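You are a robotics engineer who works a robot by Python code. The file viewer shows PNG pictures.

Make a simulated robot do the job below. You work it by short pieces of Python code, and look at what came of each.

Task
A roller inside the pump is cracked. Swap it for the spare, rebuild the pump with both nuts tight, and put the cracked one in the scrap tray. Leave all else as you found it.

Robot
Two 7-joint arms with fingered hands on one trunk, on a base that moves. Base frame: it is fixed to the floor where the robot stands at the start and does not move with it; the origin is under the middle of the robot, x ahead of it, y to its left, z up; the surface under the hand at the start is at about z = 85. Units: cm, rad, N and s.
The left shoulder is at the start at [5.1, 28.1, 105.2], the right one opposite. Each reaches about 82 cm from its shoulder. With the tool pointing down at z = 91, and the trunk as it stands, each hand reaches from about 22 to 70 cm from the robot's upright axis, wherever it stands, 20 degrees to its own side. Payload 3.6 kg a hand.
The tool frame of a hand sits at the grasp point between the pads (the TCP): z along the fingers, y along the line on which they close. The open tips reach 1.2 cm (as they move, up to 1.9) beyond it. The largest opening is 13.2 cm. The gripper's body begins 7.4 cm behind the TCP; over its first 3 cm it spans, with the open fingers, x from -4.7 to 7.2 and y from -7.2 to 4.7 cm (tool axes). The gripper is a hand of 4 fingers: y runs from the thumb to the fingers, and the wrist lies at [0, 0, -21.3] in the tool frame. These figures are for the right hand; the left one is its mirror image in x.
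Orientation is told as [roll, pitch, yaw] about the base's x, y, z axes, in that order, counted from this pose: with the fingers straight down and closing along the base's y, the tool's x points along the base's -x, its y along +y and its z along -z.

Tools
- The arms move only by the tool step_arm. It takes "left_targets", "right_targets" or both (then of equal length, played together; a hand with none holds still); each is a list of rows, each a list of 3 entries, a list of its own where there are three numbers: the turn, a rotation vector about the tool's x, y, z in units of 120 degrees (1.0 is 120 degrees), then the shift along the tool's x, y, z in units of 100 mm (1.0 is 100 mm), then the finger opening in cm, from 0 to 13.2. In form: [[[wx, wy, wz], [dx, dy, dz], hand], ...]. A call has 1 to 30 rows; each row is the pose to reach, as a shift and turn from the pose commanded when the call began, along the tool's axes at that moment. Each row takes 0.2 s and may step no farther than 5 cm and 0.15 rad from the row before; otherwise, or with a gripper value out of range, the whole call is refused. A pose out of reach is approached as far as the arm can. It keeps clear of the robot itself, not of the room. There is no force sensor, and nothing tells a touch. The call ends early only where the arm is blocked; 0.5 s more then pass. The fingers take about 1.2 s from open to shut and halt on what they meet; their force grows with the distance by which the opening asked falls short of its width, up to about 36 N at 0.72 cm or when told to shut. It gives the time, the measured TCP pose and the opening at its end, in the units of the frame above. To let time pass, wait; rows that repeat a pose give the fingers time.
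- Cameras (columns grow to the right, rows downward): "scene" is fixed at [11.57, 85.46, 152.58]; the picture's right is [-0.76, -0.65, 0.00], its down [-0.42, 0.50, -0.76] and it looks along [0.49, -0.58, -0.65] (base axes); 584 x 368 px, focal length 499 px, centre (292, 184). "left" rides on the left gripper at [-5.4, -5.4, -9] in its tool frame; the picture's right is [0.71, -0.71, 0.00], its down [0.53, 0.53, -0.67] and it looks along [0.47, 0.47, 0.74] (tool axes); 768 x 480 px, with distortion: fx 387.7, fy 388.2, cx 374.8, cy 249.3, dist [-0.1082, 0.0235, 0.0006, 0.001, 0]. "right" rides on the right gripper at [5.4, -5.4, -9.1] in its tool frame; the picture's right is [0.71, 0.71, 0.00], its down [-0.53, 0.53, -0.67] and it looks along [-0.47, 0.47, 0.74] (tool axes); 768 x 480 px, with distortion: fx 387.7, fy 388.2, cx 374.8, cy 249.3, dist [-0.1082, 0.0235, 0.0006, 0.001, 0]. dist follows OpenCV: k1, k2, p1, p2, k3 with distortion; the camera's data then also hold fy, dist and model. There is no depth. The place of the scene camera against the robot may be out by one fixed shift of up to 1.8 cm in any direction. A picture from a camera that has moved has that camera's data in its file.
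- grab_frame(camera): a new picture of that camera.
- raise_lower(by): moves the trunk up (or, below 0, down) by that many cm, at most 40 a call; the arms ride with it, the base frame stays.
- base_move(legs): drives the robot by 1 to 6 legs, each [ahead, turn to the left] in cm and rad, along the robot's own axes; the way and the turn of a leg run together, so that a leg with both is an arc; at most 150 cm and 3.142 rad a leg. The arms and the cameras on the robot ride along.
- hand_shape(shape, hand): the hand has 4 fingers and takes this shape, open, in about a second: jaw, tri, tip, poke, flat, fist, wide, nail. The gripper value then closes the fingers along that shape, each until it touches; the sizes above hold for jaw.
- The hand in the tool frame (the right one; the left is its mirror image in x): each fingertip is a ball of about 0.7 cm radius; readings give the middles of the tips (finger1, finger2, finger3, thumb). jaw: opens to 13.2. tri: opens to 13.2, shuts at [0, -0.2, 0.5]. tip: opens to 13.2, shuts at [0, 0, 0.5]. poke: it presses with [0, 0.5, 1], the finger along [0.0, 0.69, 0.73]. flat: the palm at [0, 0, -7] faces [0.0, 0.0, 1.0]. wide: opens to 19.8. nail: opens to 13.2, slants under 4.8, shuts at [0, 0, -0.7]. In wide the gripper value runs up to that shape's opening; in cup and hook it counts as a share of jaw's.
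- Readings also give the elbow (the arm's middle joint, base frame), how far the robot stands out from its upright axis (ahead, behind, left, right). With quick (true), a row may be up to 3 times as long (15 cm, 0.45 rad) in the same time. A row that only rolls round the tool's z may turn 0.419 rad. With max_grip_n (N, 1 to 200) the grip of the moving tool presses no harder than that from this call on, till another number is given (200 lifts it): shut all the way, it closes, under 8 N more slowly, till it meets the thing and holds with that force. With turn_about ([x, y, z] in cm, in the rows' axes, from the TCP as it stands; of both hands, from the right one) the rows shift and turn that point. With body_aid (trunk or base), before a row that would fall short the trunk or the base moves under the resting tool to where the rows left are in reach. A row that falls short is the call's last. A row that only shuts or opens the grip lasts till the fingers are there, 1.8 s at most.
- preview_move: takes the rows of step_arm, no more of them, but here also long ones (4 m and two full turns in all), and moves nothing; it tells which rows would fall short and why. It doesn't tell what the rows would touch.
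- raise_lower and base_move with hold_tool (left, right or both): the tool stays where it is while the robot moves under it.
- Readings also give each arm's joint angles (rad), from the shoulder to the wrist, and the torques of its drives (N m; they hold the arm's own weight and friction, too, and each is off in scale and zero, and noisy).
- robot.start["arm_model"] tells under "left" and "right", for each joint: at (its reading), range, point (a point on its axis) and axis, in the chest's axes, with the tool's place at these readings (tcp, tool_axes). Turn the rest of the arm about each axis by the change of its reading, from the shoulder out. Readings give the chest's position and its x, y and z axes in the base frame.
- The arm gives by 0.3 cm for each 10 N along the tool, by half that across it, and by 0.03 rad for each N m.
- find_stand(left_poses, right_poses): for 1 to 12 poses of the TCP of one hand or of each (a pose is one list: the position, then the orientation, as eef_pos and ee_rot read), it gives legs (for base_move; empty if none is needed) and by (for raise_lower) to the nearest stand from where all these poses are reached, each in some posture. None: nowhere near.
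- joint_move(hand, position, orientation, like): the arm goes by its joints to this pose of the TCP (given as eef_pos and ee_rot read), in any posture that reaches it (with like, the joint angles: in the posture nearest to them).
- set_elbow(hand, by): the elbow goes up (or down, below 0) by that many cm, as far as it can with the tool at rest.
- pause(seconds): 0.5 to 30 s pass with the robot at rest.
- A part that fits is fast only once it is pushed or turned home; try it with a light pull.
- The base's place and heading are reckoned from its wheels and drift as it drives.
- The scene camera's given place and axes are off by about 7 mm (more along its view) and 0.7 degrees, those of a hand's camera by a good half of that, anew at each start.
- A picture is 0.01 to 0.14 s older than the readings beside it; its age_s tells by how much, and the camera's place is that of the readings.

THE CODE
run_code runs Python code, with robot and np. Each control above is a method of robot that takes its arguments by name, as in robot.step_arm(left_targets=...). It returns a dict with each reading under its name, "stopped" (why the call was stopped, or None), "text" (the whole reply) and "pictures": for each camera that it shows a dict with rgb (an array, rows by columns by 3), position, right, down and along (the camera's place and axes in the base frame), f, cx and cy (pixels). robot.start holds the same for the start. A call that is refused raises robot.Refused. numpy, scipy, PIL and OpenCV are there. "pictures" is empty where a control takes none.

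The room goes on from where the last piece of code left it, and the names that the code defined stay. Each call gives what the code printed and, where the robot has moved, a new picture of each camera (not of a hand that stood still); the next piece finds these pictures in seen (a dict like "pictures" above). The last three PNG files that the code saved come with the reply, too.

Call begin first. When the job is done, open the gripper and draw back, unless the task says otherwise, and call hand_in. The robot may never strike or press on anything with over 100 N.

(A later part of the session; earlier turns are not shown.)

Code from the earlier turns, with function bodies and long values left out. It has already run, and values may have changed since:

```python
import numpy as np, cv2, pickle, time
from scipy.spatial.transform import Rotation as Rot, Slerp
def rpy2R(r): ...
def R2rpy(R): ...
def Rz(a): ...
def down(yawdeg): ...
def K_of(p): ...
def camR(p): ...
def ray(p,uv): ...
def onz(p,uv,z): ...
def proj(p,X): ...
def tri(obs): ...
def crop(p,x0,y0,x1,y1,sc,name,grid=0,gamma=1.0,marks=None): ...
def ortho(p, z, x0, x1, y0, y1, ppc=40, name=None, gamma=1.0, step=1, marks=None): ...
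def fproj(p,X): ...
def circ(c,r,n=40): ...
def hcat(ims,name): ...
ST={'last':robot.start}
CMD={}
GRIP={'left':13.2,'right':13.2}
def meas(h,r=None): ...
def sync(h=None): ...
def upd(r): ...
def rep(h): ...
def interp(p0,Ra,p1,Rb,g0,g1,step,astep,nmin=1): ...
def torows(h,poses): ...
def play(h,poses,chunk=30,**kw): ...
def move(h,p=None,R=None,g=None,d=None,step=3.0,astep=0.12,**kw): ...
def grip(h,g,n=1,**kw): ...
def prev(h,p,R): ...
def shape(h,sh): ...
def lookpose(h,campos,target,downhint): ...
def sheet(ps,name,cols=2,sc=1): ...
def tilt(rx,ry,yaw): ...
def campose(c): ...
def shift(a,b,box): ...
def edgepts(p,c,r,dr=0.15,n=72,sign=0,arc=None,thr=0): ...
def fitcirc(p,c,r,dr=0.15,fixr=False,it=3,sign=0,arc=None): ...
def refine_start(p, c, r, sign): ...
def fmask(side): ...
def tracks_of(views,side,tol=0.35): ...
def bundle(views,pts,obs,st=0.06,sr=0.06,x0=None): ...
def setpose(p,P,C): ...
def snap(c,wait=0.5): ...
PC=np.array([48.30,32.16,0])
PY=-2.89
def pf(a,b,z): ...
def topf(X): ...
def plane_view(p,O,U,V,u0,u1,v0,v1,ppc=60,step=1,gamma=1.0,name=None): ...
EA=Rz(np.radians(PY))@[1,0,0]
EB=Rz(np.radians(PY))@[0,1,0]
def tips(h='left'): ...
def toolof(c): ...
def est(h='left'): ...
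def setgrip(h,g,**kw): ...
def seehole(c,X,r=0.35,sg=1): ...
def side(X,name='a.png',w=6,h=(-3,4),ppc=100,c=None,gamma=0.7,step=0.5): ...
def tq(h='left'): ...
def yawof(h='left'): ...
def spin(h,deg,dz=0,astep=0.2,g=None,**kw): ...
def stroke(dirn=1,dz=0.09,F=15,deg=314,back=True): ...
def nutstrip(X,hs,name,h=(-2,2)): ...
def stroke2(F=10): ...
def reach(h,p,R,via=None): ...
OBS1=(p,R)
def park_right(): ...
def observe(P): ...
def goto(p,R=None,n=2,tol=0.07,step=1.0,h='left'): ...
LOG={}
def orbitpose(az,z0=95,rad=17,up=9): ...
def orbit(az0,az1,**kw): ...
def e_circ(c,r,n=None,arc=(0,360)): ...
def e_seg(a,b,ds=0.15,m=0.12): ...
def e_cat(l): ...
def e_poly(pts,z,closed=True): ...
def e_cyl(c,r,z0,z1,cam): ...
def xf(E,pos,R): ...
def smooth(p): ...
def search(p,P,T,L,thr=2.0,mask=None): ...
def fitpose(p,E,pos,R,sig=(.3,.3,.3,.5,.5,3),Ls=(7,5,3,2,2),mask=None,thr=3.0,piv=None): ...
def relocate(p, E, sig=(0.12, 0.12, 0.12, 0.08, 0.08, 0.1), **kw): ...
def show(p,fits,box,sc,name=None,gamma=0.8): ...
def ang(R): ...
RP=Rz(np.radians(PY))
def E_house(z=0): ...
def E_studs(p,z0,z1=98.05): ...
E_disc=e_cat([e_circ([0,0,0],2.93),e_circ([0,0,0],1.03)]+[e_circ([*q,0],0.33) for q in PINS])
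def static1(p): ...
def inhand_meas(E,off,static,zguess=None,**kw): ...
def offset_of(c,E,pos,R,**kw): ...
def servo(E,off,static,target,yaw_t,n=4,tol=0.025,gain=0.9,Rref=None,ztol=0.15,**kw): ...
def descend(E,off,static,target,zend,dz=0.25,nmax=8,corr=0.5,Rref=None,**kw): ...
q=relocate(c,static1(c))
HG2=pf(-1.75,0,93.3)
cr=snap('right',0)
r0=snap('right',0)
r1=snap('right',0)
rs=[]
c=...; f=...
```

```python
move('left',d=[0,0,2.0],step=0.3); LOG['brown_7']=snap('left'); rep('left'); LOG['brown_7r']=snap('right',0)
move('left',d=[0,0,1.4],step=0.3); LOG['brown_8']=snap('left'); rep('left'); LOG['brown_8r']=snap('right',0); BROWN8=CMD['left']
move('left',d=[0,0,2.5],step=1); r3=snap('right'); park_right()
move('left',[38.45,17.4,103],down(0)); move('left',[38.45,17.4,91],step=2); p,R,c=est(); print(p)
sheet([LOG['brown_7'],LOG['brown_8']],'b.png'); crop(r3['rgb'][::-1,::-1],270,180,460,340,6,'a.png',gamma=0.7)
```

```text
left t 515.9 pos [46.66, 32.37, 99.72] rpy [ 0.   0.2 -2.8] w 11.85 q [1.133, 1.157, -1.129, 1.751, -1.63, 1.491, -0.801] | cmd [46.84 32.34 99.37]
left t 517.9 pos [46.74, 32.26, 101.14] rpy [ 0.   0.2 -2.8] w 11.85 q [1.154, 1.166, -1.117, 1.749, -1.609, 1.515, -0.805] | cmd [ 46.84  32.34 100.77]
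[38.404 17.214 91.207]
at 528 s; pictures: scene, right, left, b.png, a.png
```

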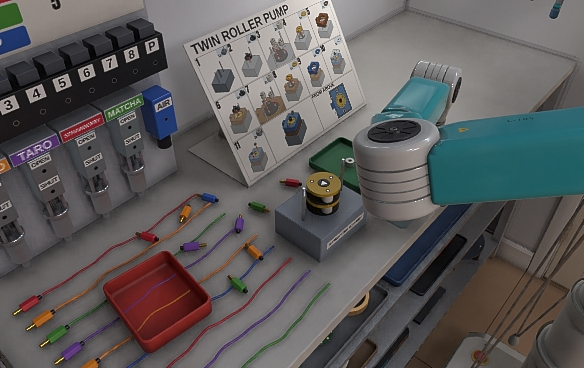

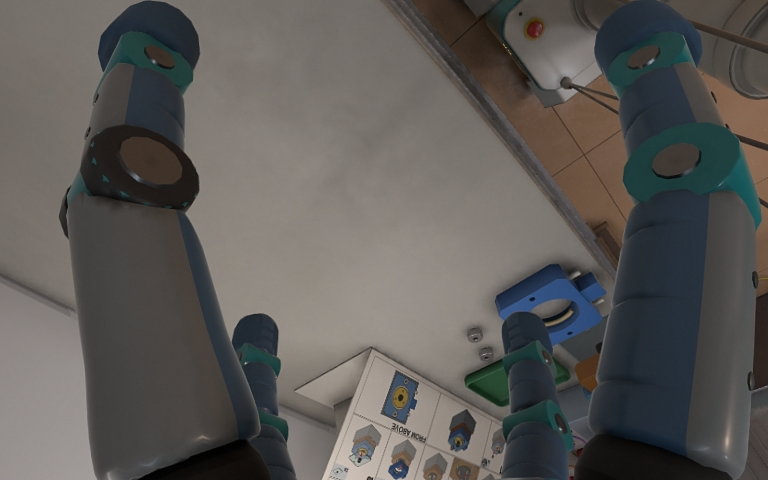

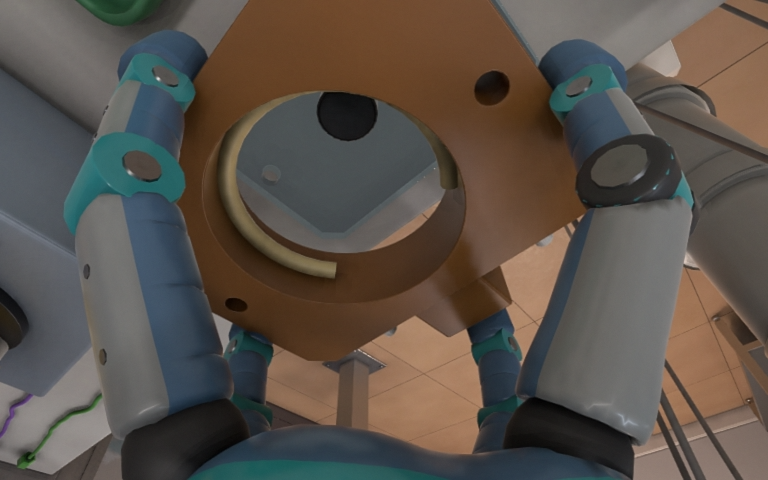

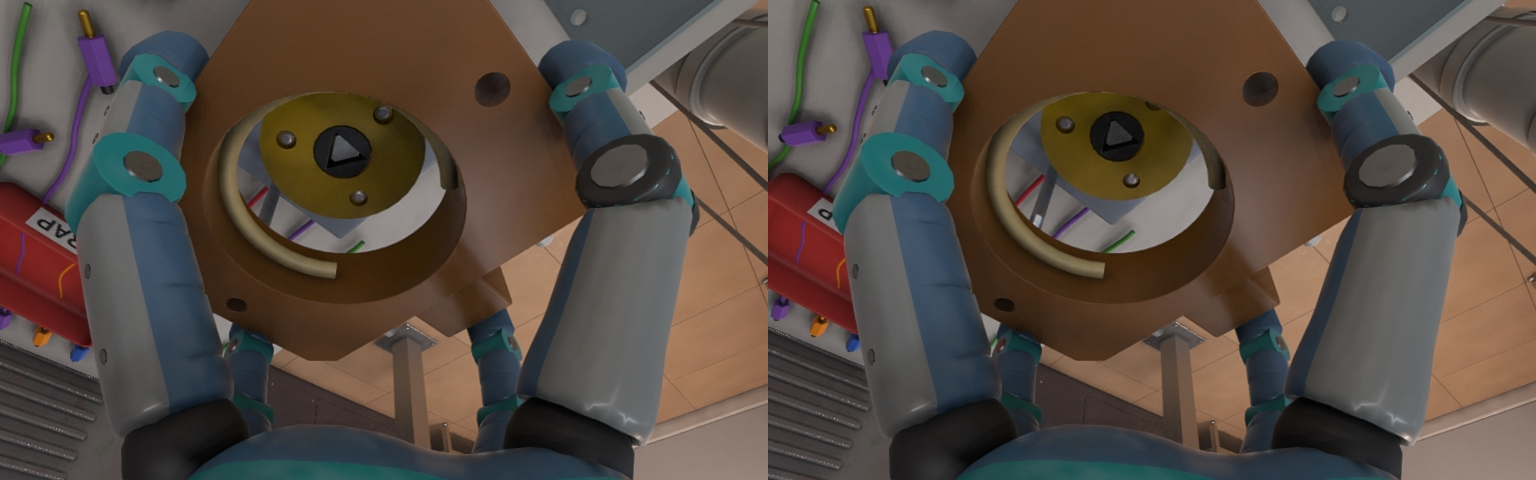

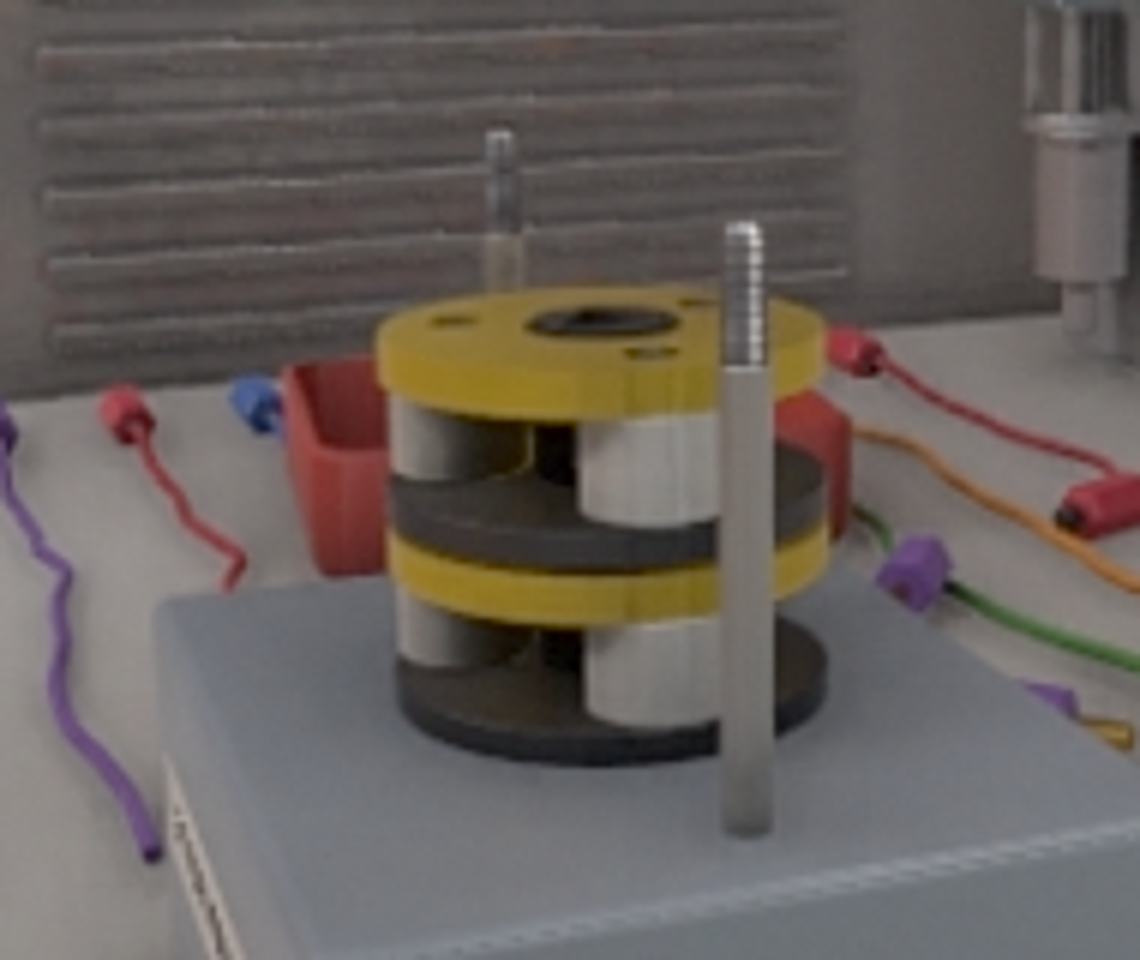

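```python
move('left',[38.45,17.5,88.0],step=0.8); p,R,c=est(); print(p)
move('left',d=[0,0,87.57-p[2]],step=0.2); p,R,c=est(); print(p,np.degrees(R2rpy(R)),tq()); LOG['brown_table']=c; BROWN=(p,R,CMD['left'])
grip('left',14.6); LOG['brown_rel']=snap('left'); move('left',d=[0,0,4],step=1); LOG['brown_rel2']=snap('left')
move('left',[38.45,17.5,104]); shape('left','jaw')
sheet([LOG['brown_rel'],LOG['brown_rel2']],'b.png')
kw=dict(z0=94,rad=18,up=9)
p,R=orbitpose(-45,**kw); print((np.array([[7.3,0,.5],[0,7.3,.5],[-7.3,0,.5],[0,-7.3,.5]])@R.T+p-PC).round(1))
move('left',p+[0,0,5],R); move('left',p)
ov2=[];a0=-45
for az in (-120,-170,-60,0,60,125):
    orbit(a0,az,**kw); a0=az
    if ST['stop']: break
    ov2.append(snap('left'))
sheet([crop(c['rgb'][::-1,::-1],305,205,485,365,3.4,None,gamma=0.7) for c in ov2],'a.png',cols=3); rep('left')
```

```text
[38.323 17.515 88.222]
[38.382 17.431 87.505] [-0.146 -0.135  0.479] [12.9   4.42  6.3   1.71  0.02 -0.03  0.05]
[[ -2.   -5.3 100.3]
 [  5.3   2.  100.3]
 [ 11.8  -4.5  95.6]
 [  4.5 -11.8  95.6]]
left t 554.1 pos [54.79, 31.0, 98.84] rpy [19.6 18.2 38.8] w 13.17 q [1.442, 0.384, -1.501, 0.194, -1.398, 1.881, -0.881] | cmd [44.21 38.   98.41]
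at 554 s; pictures: scene, left, b.png, a.png
```

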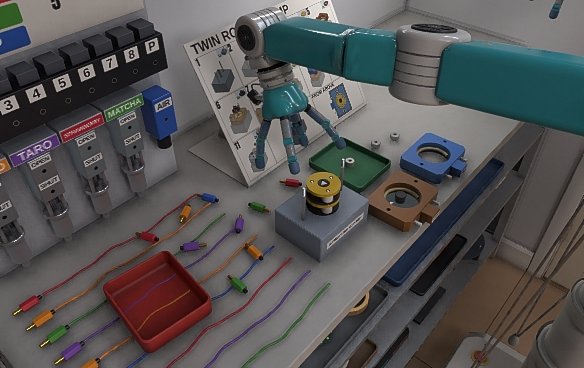

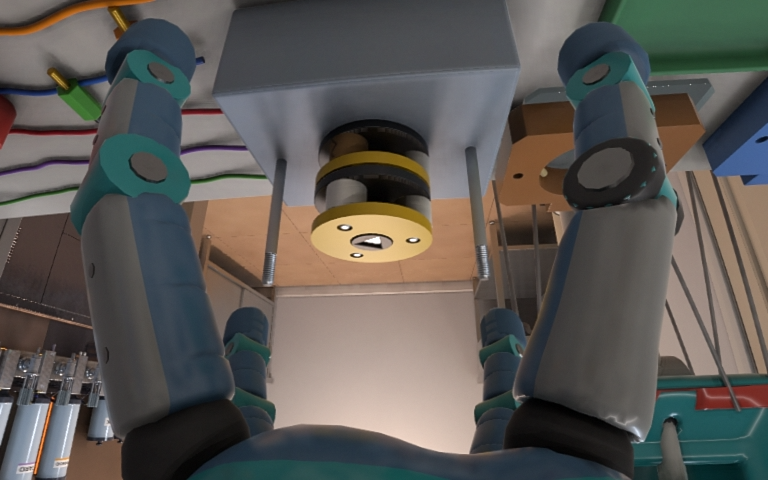

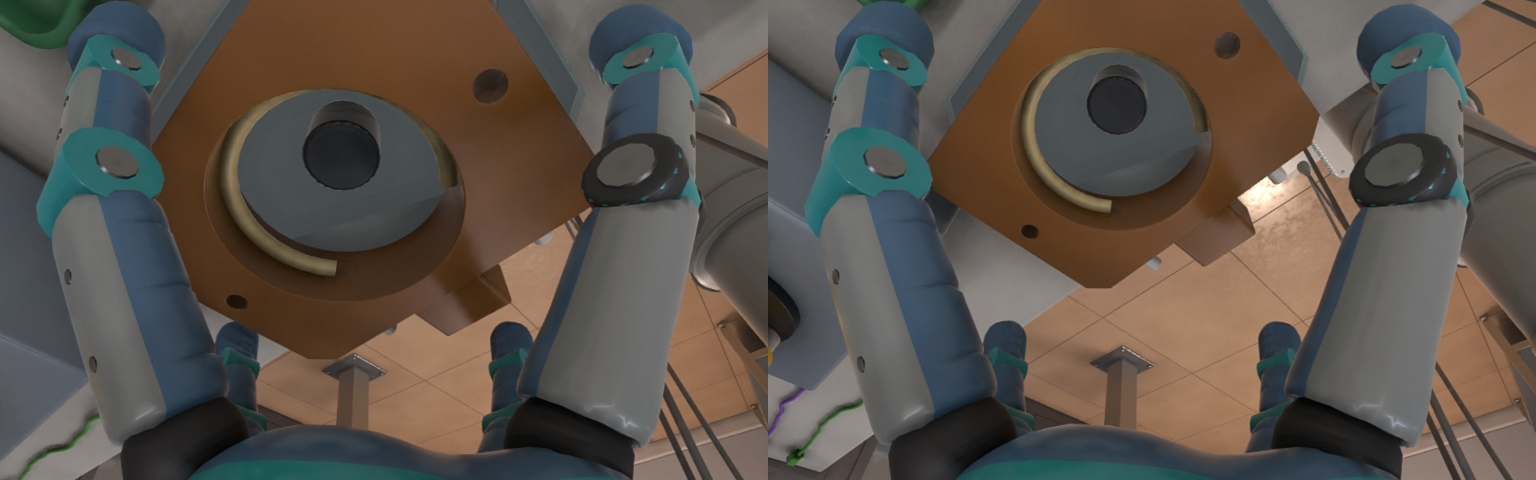

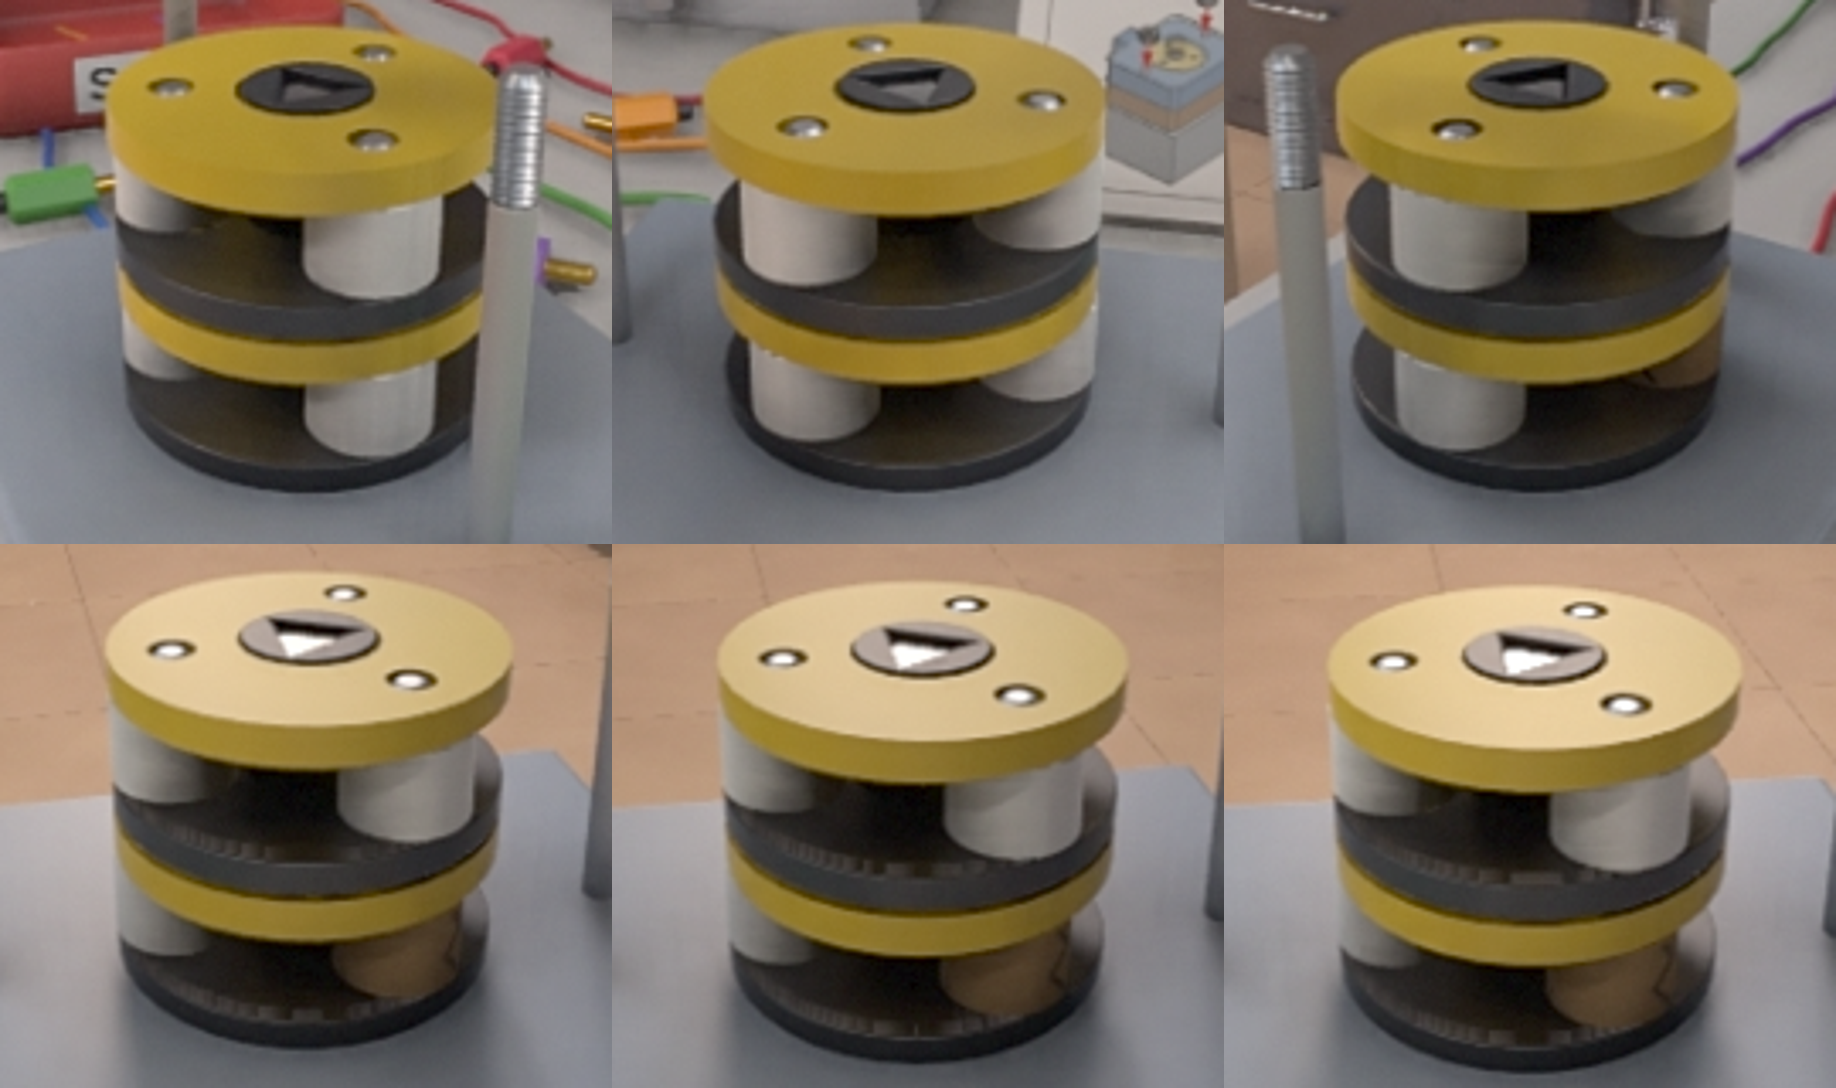

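```python
class Short(Exception): pass
def play(h,poses,chunk=30,**kw):
    r=None;i=0
    while i<len(poses):
        ch=[]
        for q in poses[i:i+chunk]:
            if ch and np.linalg.norm(Rot.from_matrix(CMD[h][1].T@q[1]).as_rotvec())>2.0: break
            ch.append(q)
        i+=len(ch)
        r=upd(robot.step_arm(**{h+'_targets':torows(h,ch)},**kw)); ST['move']=r
        CMD[h]=(np.array(ch[-1][0],float),ch[-1][1]); GRIP[h]=ch[-1][2]
        p,R=meas(h); bad=np.linalg.norm(p-CMD[h][0])>1.0 or Rot.from_matrix(R@CMD[h][1].T).magnitude()>0.05
        if r.get('stopped') or bad or 'short' in r['text']:
            print(r['text'][:300],'...',r['text'][-400:]); sync(h); ST['stop']=True; raise Short(h)
    ST['stop']=False
    return r
p,R,c=est(); CMD['left']=(p,R); print(p)
move('left',d=[-3,0,4]); rep('left'); move('left',[48.4,32.2,103],down(PY-45),astep=0.12); rep('left')
p,R,c=est(); print(p-CMD['left'][0],np.degrees(Rot.from_matrix(R@CMD['left'][1].T).as_rotvec()))
```

```text
[54.728 30.968 98.864]
left t 555.6 pos [51.73, 30.89, 102.81] rpy [19.5 18.3 38.8] w 13.17 q [1.45, 0.724, -1.421, 0.867, -1.333, 1.89, -0.518] | cmd [ 51.73  30.97 102.86]
left t 558.7 pos [48.24, 32.03, 103.01] rpy [  0.3  -0.1 -48.2] w 13.17 q [1.311, 1.173, -1.26, 1.695, -1.524, 1.477, -1.618] | cmd [ 48.4  32.2 103. ]
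[-0.123 -0.141  0.031] [ 0.255 -0.21  -0.024]
at 559 s; pictures: scene, left
```

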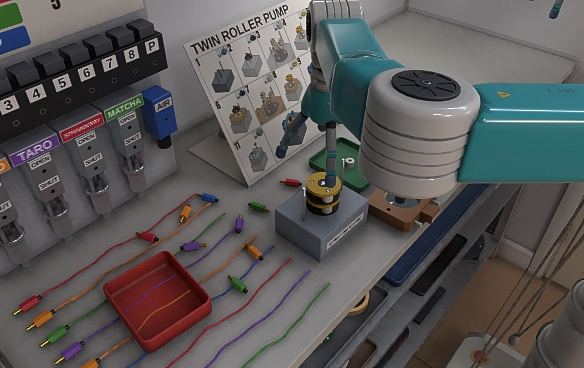

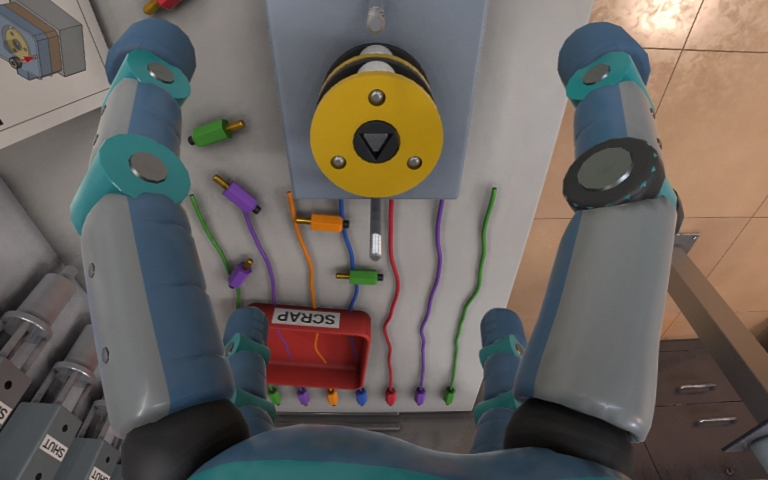

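```python
cb=c; LOG['stack_above']=c
plane_view(c,pf(0,0,91),-EB,EA,-8,8,-7,7,60,name='a.png')
E_H=E_house(0)
for k,g in (('blue_rel',[42.06,0.87,87.7]),('blue_rel2',[42.06,0.87,87.7]),('brown_rel',[40.1,17.43,88.15]),('brown_rel2',[40.1,17.43,88.15])):
    f=fitpose(LOG[k],E_H,g,np.eye(3)); print(k,f['pos'],ang(f['R']),f['n'],f['rms'])
print(reach('left',[45.5,-3.9,88.5],down(-45),via=[[45.5,-3.9,103]])[0])
```

```text
blue_rel [42.026  0.935 87.566] [-0.123 -0.822 -0.09 ] 247 0.30942594453874184
blue_rel2 [42.108  0.809 87.653] [-0.245  0.147  0.052] 299 0.2559075273676516
brown_rel [40.024 17.503 87.983] [-0.189 -0.126  0.508] 267 0.2732023389893794
brown_rel2 [40.03  17.509 88.062] [-0.371 -0.043  0.575] 320 0.27043371161649843
True
at 559 s; pictures: scene, a.png
```

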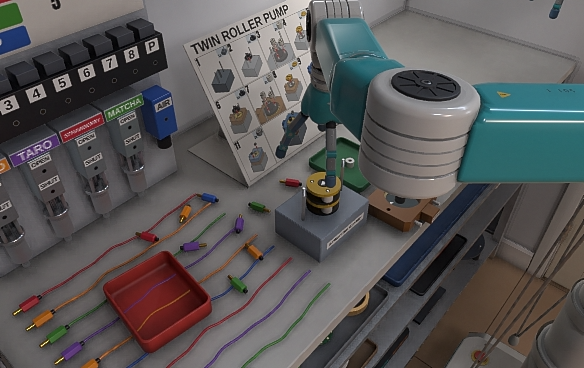

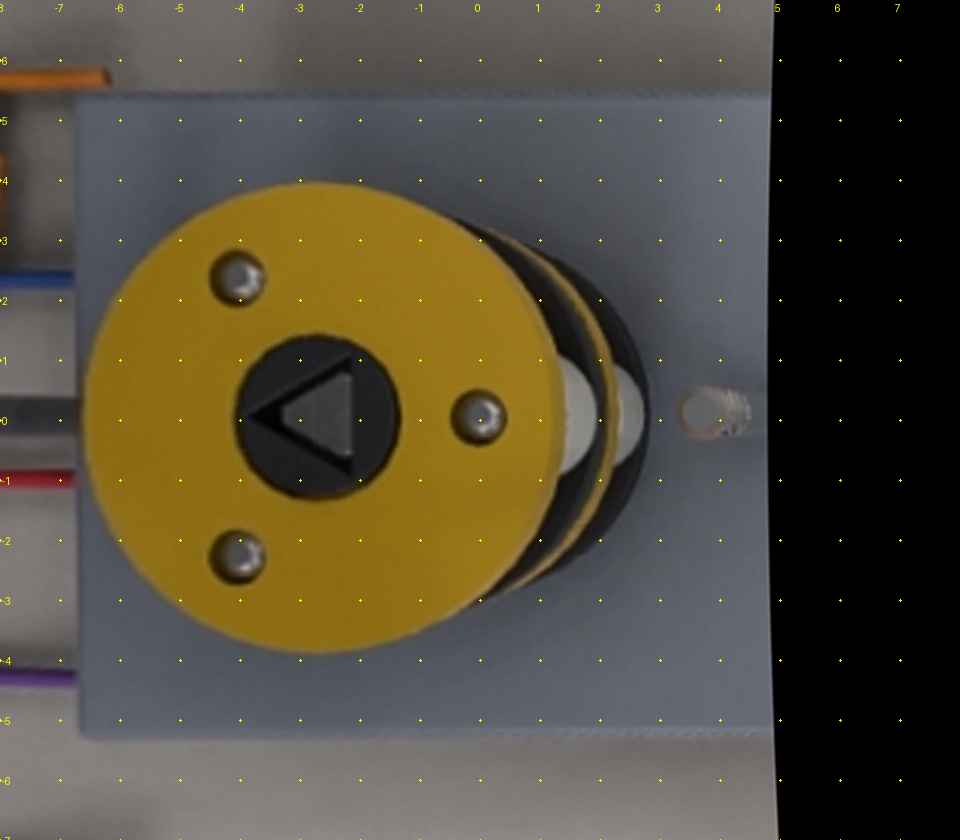

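```python
BASEO=[(5.35,6.72),(-5.35,6.72),(-5.35,-6.72),(5.35,-6.72)]
def static0(p): return e_cat([xf(e_poly(BASEO,90.92),PC,RP),E_studs(p,91.1)])
setgrip('left',7.2); observe(OBS1)
c=goto(pf(0,0.05,97.5),down(PY-45)); q=relocate(c,static0(c)); f=fitpose(q,E_disc,pf(0,0,96.2),RP); print(q['fit']['x'],q['fit']['n'],topf(f['pos']),ang(RP.T@f['R']))
c=goto(pf(0,0.05,94.72)); LOG['rot_pre']=c; q=relocate(c,static0(c)); f=fitpose(q,E_disc,pf(0,0,96.2),RP); print(q['fit']['x'],q['fit']['n'],topf(f['pos']),ang(RP.T@f['R']))
show(q,[q['fit'],f],(200,0,560,430),2.4,'b.png')
_,cr=side(pf(0,0,94),w=7,h=(-3,4))
```

```text
goto err [ 0.07  0.03 -0.05] rot [ 0.24 -0.13 -0.02]
[ 0.004  0.02  -0.186  0.131  0.049  0.2  ] 274 [-0.036 -0.02  96.306] [-0.306 -0.09  -0.791]
goto err [-0.1  -0.06  0.02] rot [ 0.25 -0.1  -0.03]
[-0.008  0.022  0.101  0.093  0.05   0.154] 318 [-0.038  0.038 96.095] [-0.195  0.058 -0.836]
at 572 s; pictures: scene, right, left, b.png, a.png
```

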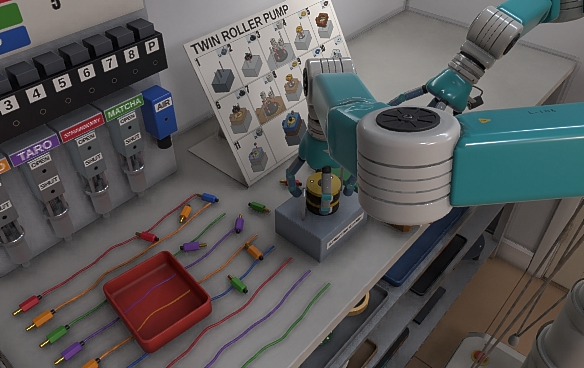

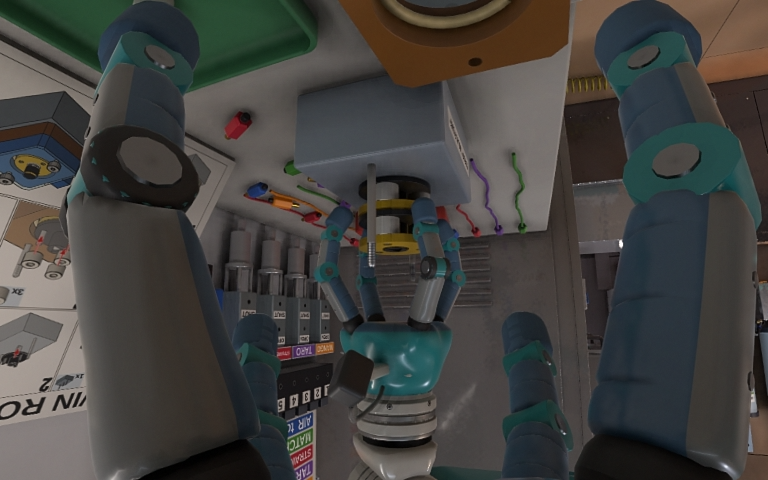

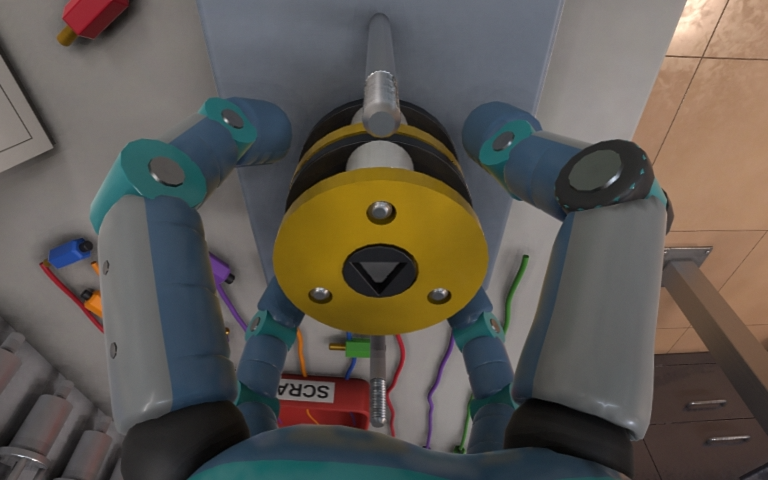

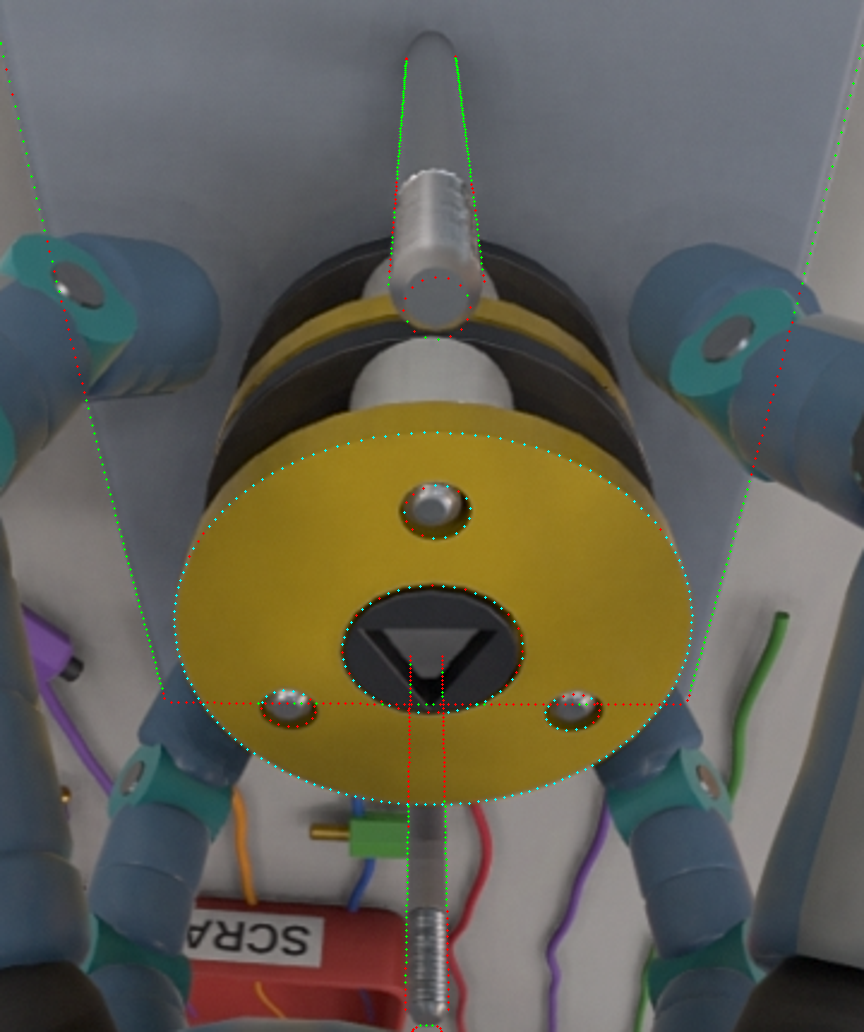

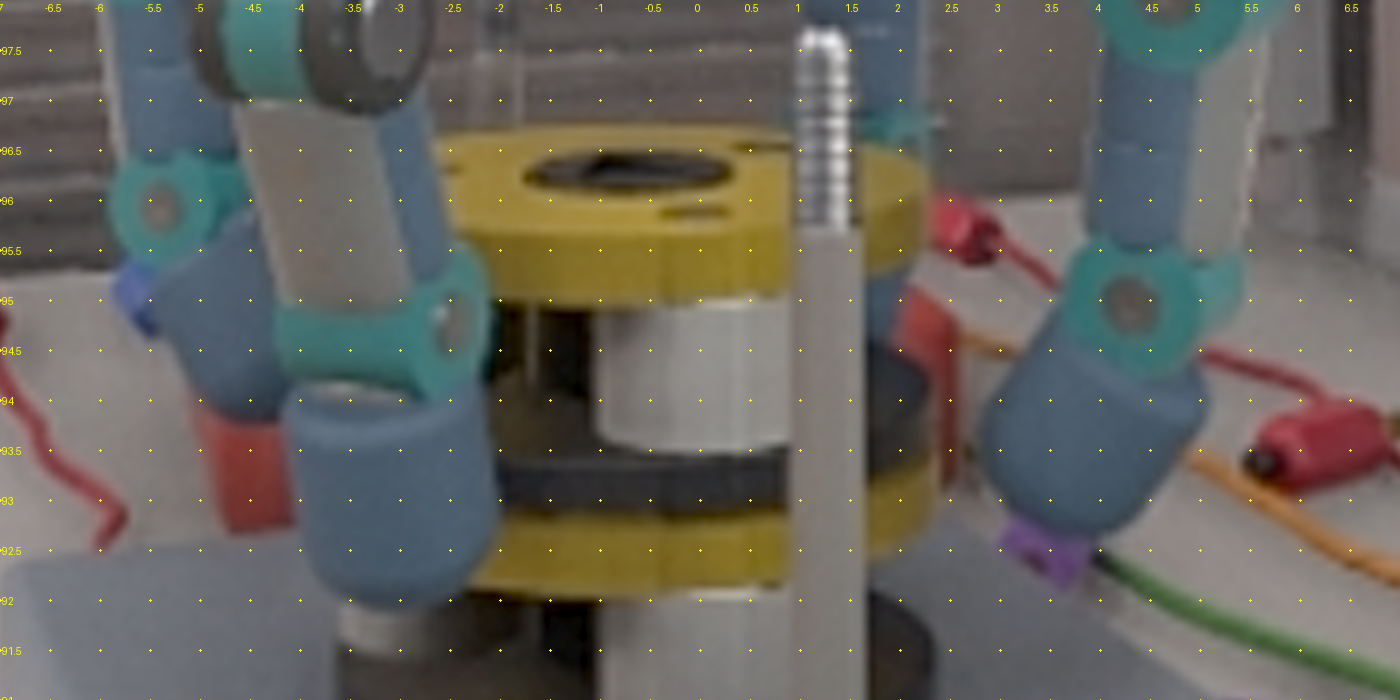

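```python
move('left',d=[-0.1,0,0]); grip('left',0,max_grip_n=7); LOG['rot_seat']=snap('left'); rep('left'); print(tips()); im0,_=side(pf(0,0,94),w=6,h=(-3,4),ppc=70)
move('left',d=[0,0,0.6],step=0.15); LOG['rot_1']=snap('left'); rep('left'); im1,_=side(pf(0,0,94),w=6,h=(-3,4),ppc=70)
hcat([im0,im1],'a.png')
for k in ('rot_seat','rot_1'):
    c=LOG[k]; q=relocate(c,static0(c)); f=fitpose(q,E_disc,pf(0,0,toolof(c)[0][2]+1.5),RP); print(q['fit']['x'],q['fit']['n'],topf(f['pos']),ang(RP.T@f['R']),f['n'])
```

```text
left t 574.8 pos [48.22, 32.33, 94.63] rpy [  0.2   0.2 -47.9] w 5.43 q [1.18, 1.103, -1.314, 1.646, -1.641, 1.339, -1.62] | cmd [48.42 32.39 94.67]
[[-3.39 -0.01  0.47]
 [ 0.07  3.46  0.46]
 [ 3.41  0.02  0.58]
 [-0.03 -3.41  0.55]]
left t 576.4 pos [48.2, 32.27, 95.13] rpy [  0.2   0.  -48. ] w 5.47 q [1.187, 1.108, -1.311, 1.648, -1.632, 1.347, -1.623] | cmd [48.42 32.39 95.27]
[ 0.066  0.055  0.044  0.125 -0.055  0.096] 322 [-0.007  0.038 96.104] [-0.122  0.008 -1.022] 208
[ 0.012 -0.011 -0.001  0.122 -0.006  0.227] 310 [ 0.035  0.021 96.575] [-0.109 -0.105 -0.836] 200
at 576 s; pictures: scene, left, a.png
```

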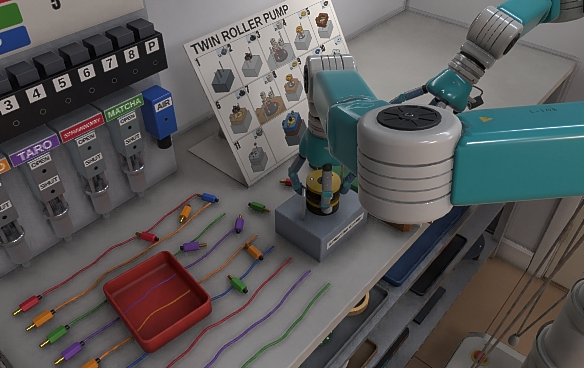

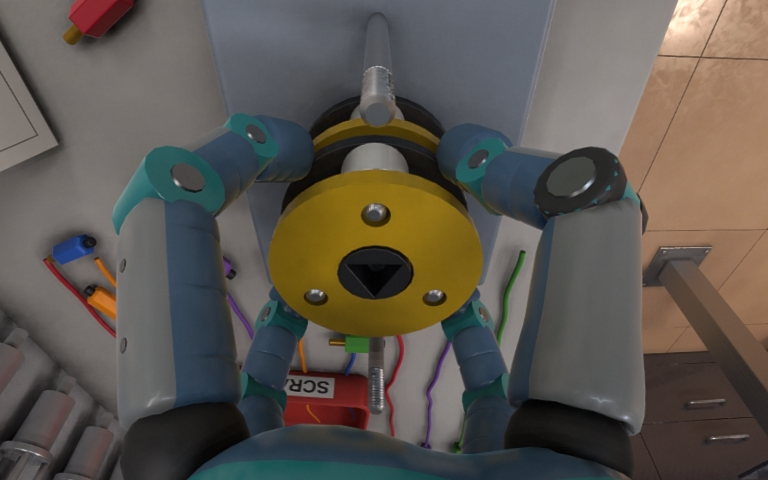

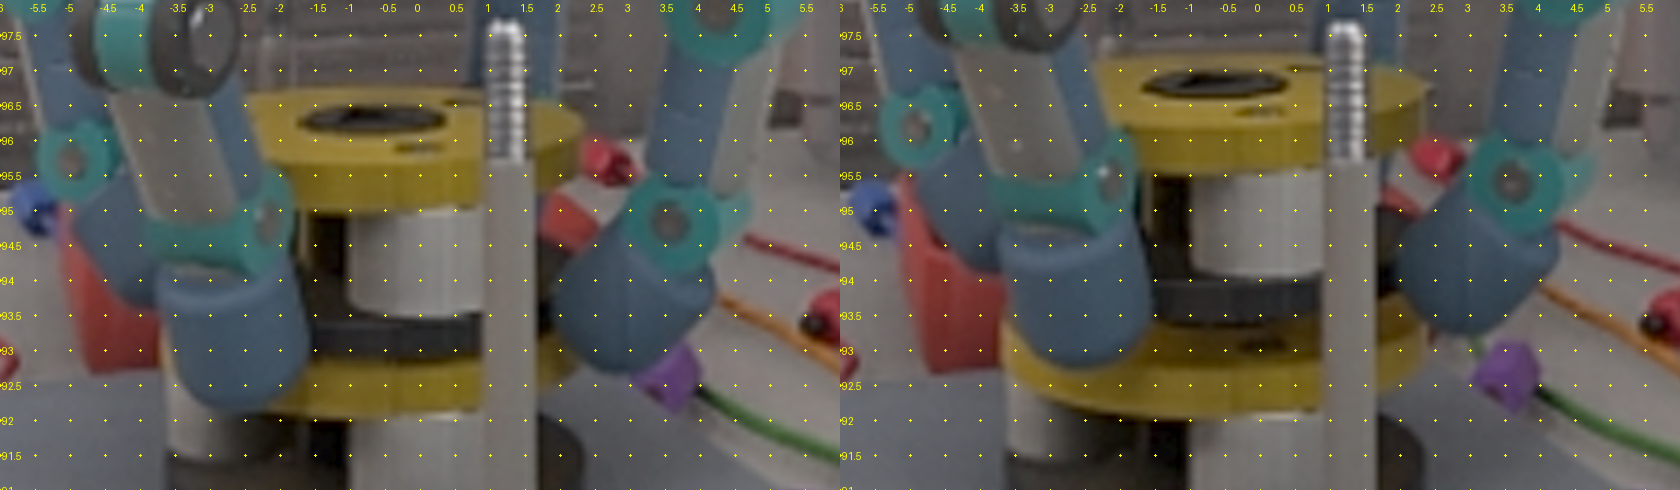

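```python
ims=[]
for k,dz in (('rot_2',1.6),('rot_3',0.9)):
    move('left',d=[0,0,dz],step=0.25); c=LOG[k]=snap('left'); im,LOG[k+'r']=side(pf(0,0,95.5),w=6,h=(-3,4),ppc=70); ims.append(im)
    q=relocate(c,static0(c)); f=fitpose(q,E_disc,pf(0,0,toolof(c)[0][2]+1.5),RP); print(q['fit']['x'],q['fit']['n'],topf(f['pos']),ang(RP.T@f['R']),f['n']); rep('left')
hcat(ims,'a.png')
move('left',d=[0,0,3.5],step=0.8); c=snap('left'); park_right()
```

```text
[-0.146  0.095 -0.296  0.061 -0.111 -0.201] 210 [-0.028 -0.101 98.142] [0.874 0.397 1.397] 63
left t 578.6 pos [48.19, 32.26, 96.59] rpy [  0.2   0.  -48. ] w 5.47 q [1.21, 1.124, -1.297, 1.665, -1.613, 1.374, -1.618] | cmd [48.42 32.39 96.87]
[ 0.018  0.107 -0.284  0.021 -0.11  -0.21 ] 220 [-0.048 -0.004 99.129] [ 0.74  -0.495  0.269] 69
left t 580.2 pos [48.18, 32.38, 97.67] rpy [  0.2   0.  -48. ] w 5.47 q [1.222, 1.136, -1.288, 1.674, -1.6, 1.391, -1.618] | cmd [48.42 32.39 97.77]
at 587 s; pictures: scene, right, left, a.png
```

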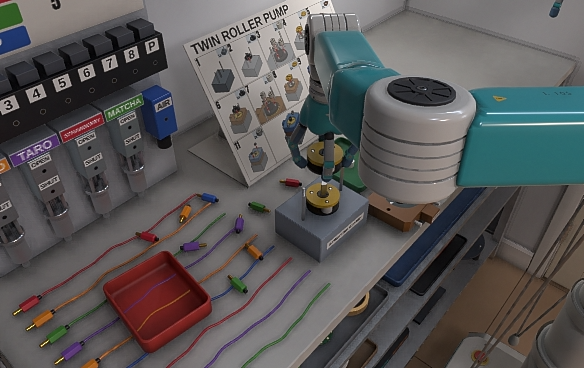

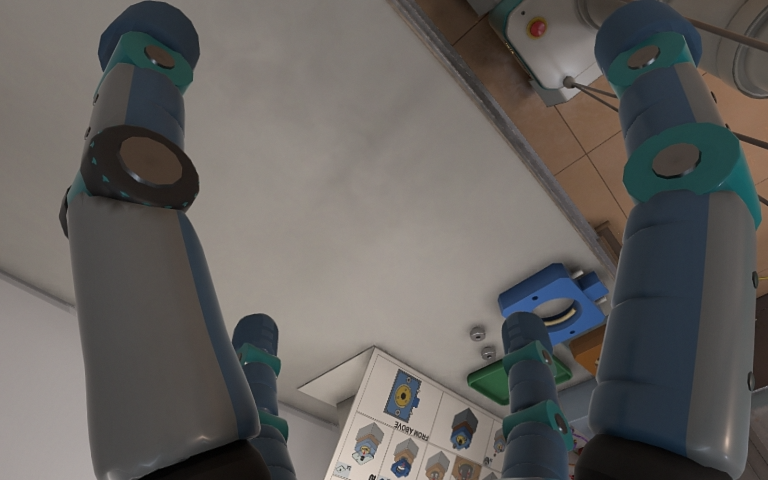

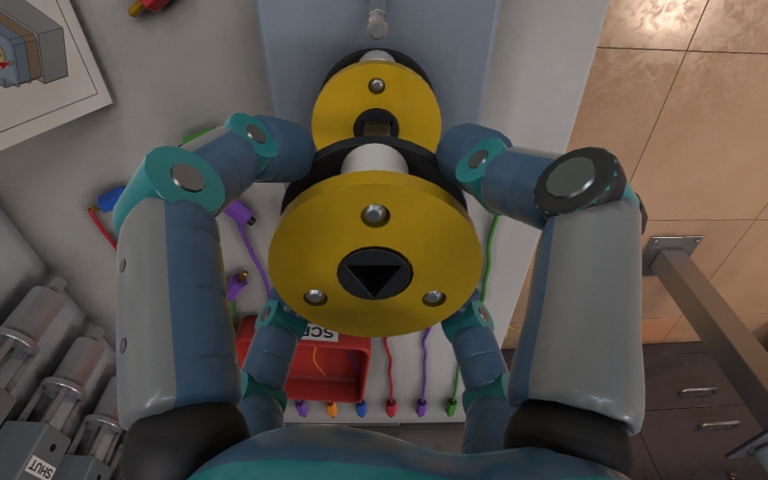

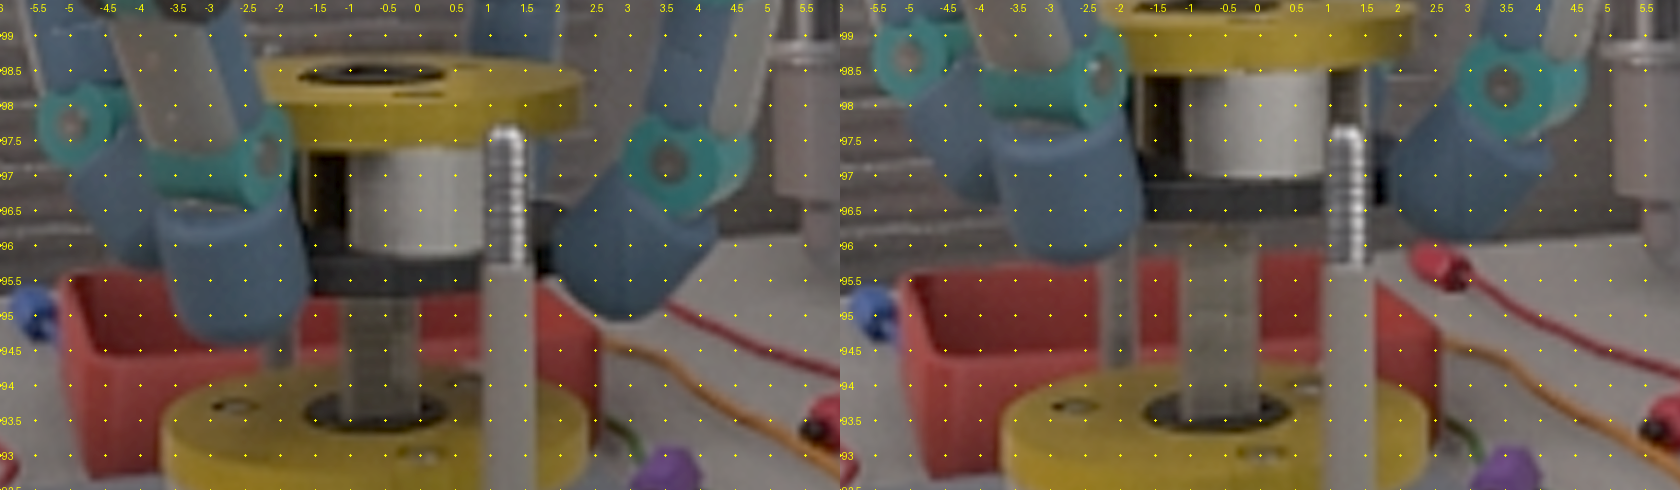

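```python
move('left',[45.55,-3.8,101.5],down(-45)); move('left',[45.55,-3.8,91],step=1.5)
c=goto([45.47,-3.85,89.6]); 
f=fitpose(c,E_H,[42.07,0.87,87.65],np.eye(3)); print(f['pos'],f['n'],toolof(c)[0]-f['pos'])
show(c,[f],(0,0,768,480),1.8,'a.png')
```

```text
goto err [-0.03  0.1   0.03] rot [-0.31 -0.17  0.11]
[42.176  0.777 87.567] 160 [ 3.299 -4.675  2.049]
at 595 s; pictures: scene, left, a.png
```

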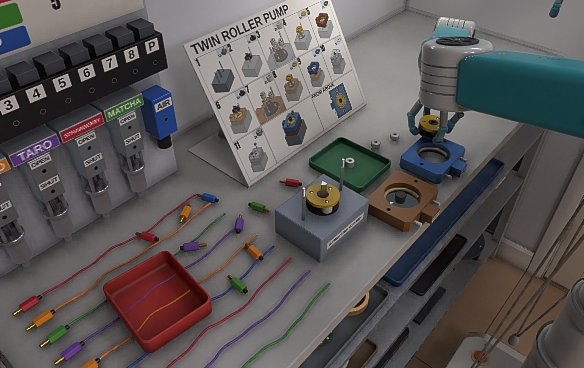

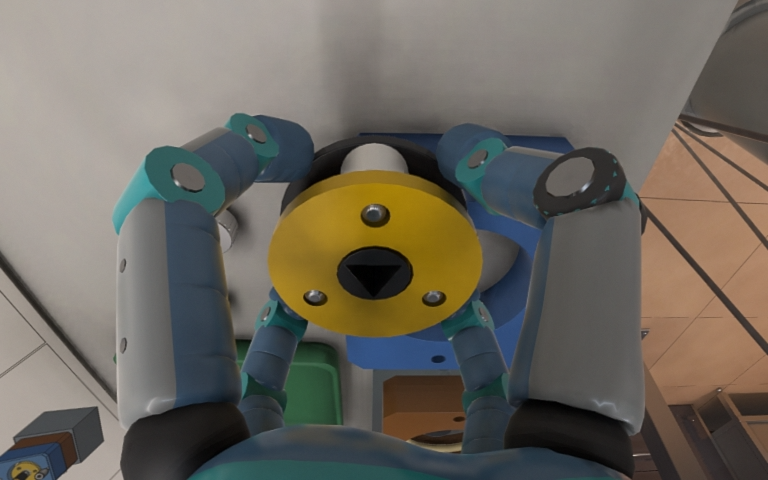

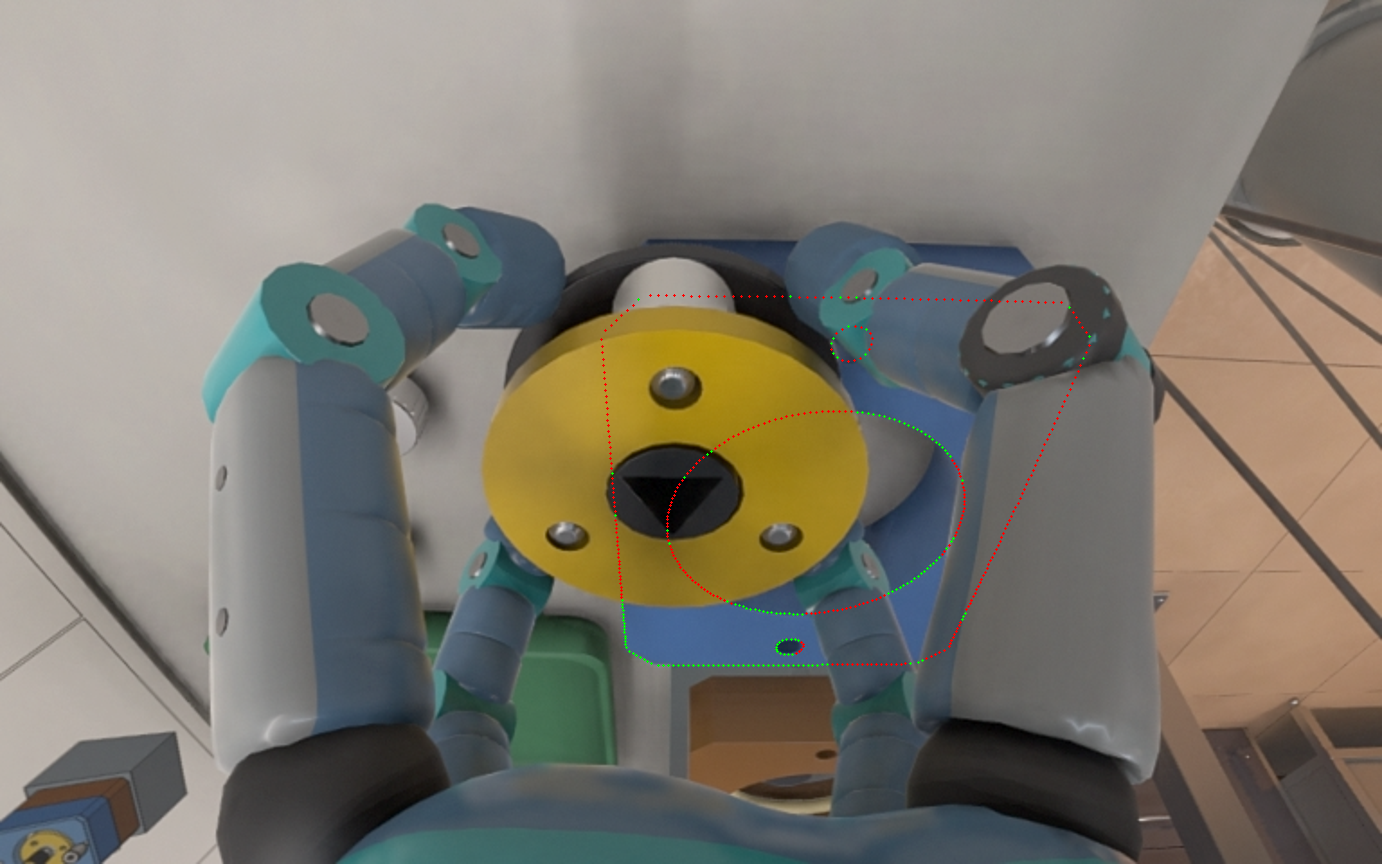

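```python
move('left',d=[0.07,-0.05,-0.8],step=0.3); p,R,c=est(); f=fitpose(c,E_H,[42.1,0.85,87.62],np.eye(3)); h=toolof(c)[0]-f['pos']; print(p,h)
move('left',d=[0,0,-np.clip((h[2]+p[2]-87.65)/2-0.9,0,0.5)],step=0.12); p,R,c=est(); print(p,tq()); LOG['rot_table']=c; ROT=(p,R,CMD['left'])
grip('left',7.2); LOG['rot_rel']=c=snap('left'); f=fitpose(c,E_disc,[p[0],p[1],90.15],Rz(np.radians(-0.8))); print(f['pos'],ang(f['R']),f['n'])
move('left',d=[0,0,4.5],step=1); LOG['rot_rel2']=c=snap('left'); f=fitpose(c,E_disc,[p[0],p[1],90.15],Rz(np.radians(-0.8))); print(f['pos'],ang(f['R']),f['n']); ROTP=f['pos']
move('left',[45.5,-3.8,102]); move('left',[48.4,32.3,102],down(PY-45)); observe(OBS1)
c=goto(pf(0,0.05,96.8)); LOG['ld_above']=c
sheet([LOG['rot_rel'],LOG['rot_rel2']],'a.png')
```

```text
[45.589 -4.032 88.759] [ 3.435 -4.82   1.246]
[45.672 -4.018 88.639] [14.8   2.55  5.09  0.7   0.09  0.04  0.03]
[45.718 -4.073 90.04 ] [-0.036 -0.019 -0.435] 213
[45.694 -3.971 89.932] [-0.082  0.005 -0.427] 207
goto err [-0.08 -0.07  0.11] rot [-0.29  0.06 -0.15]
at 614 s; pictures: scene, right, left, a.png
```

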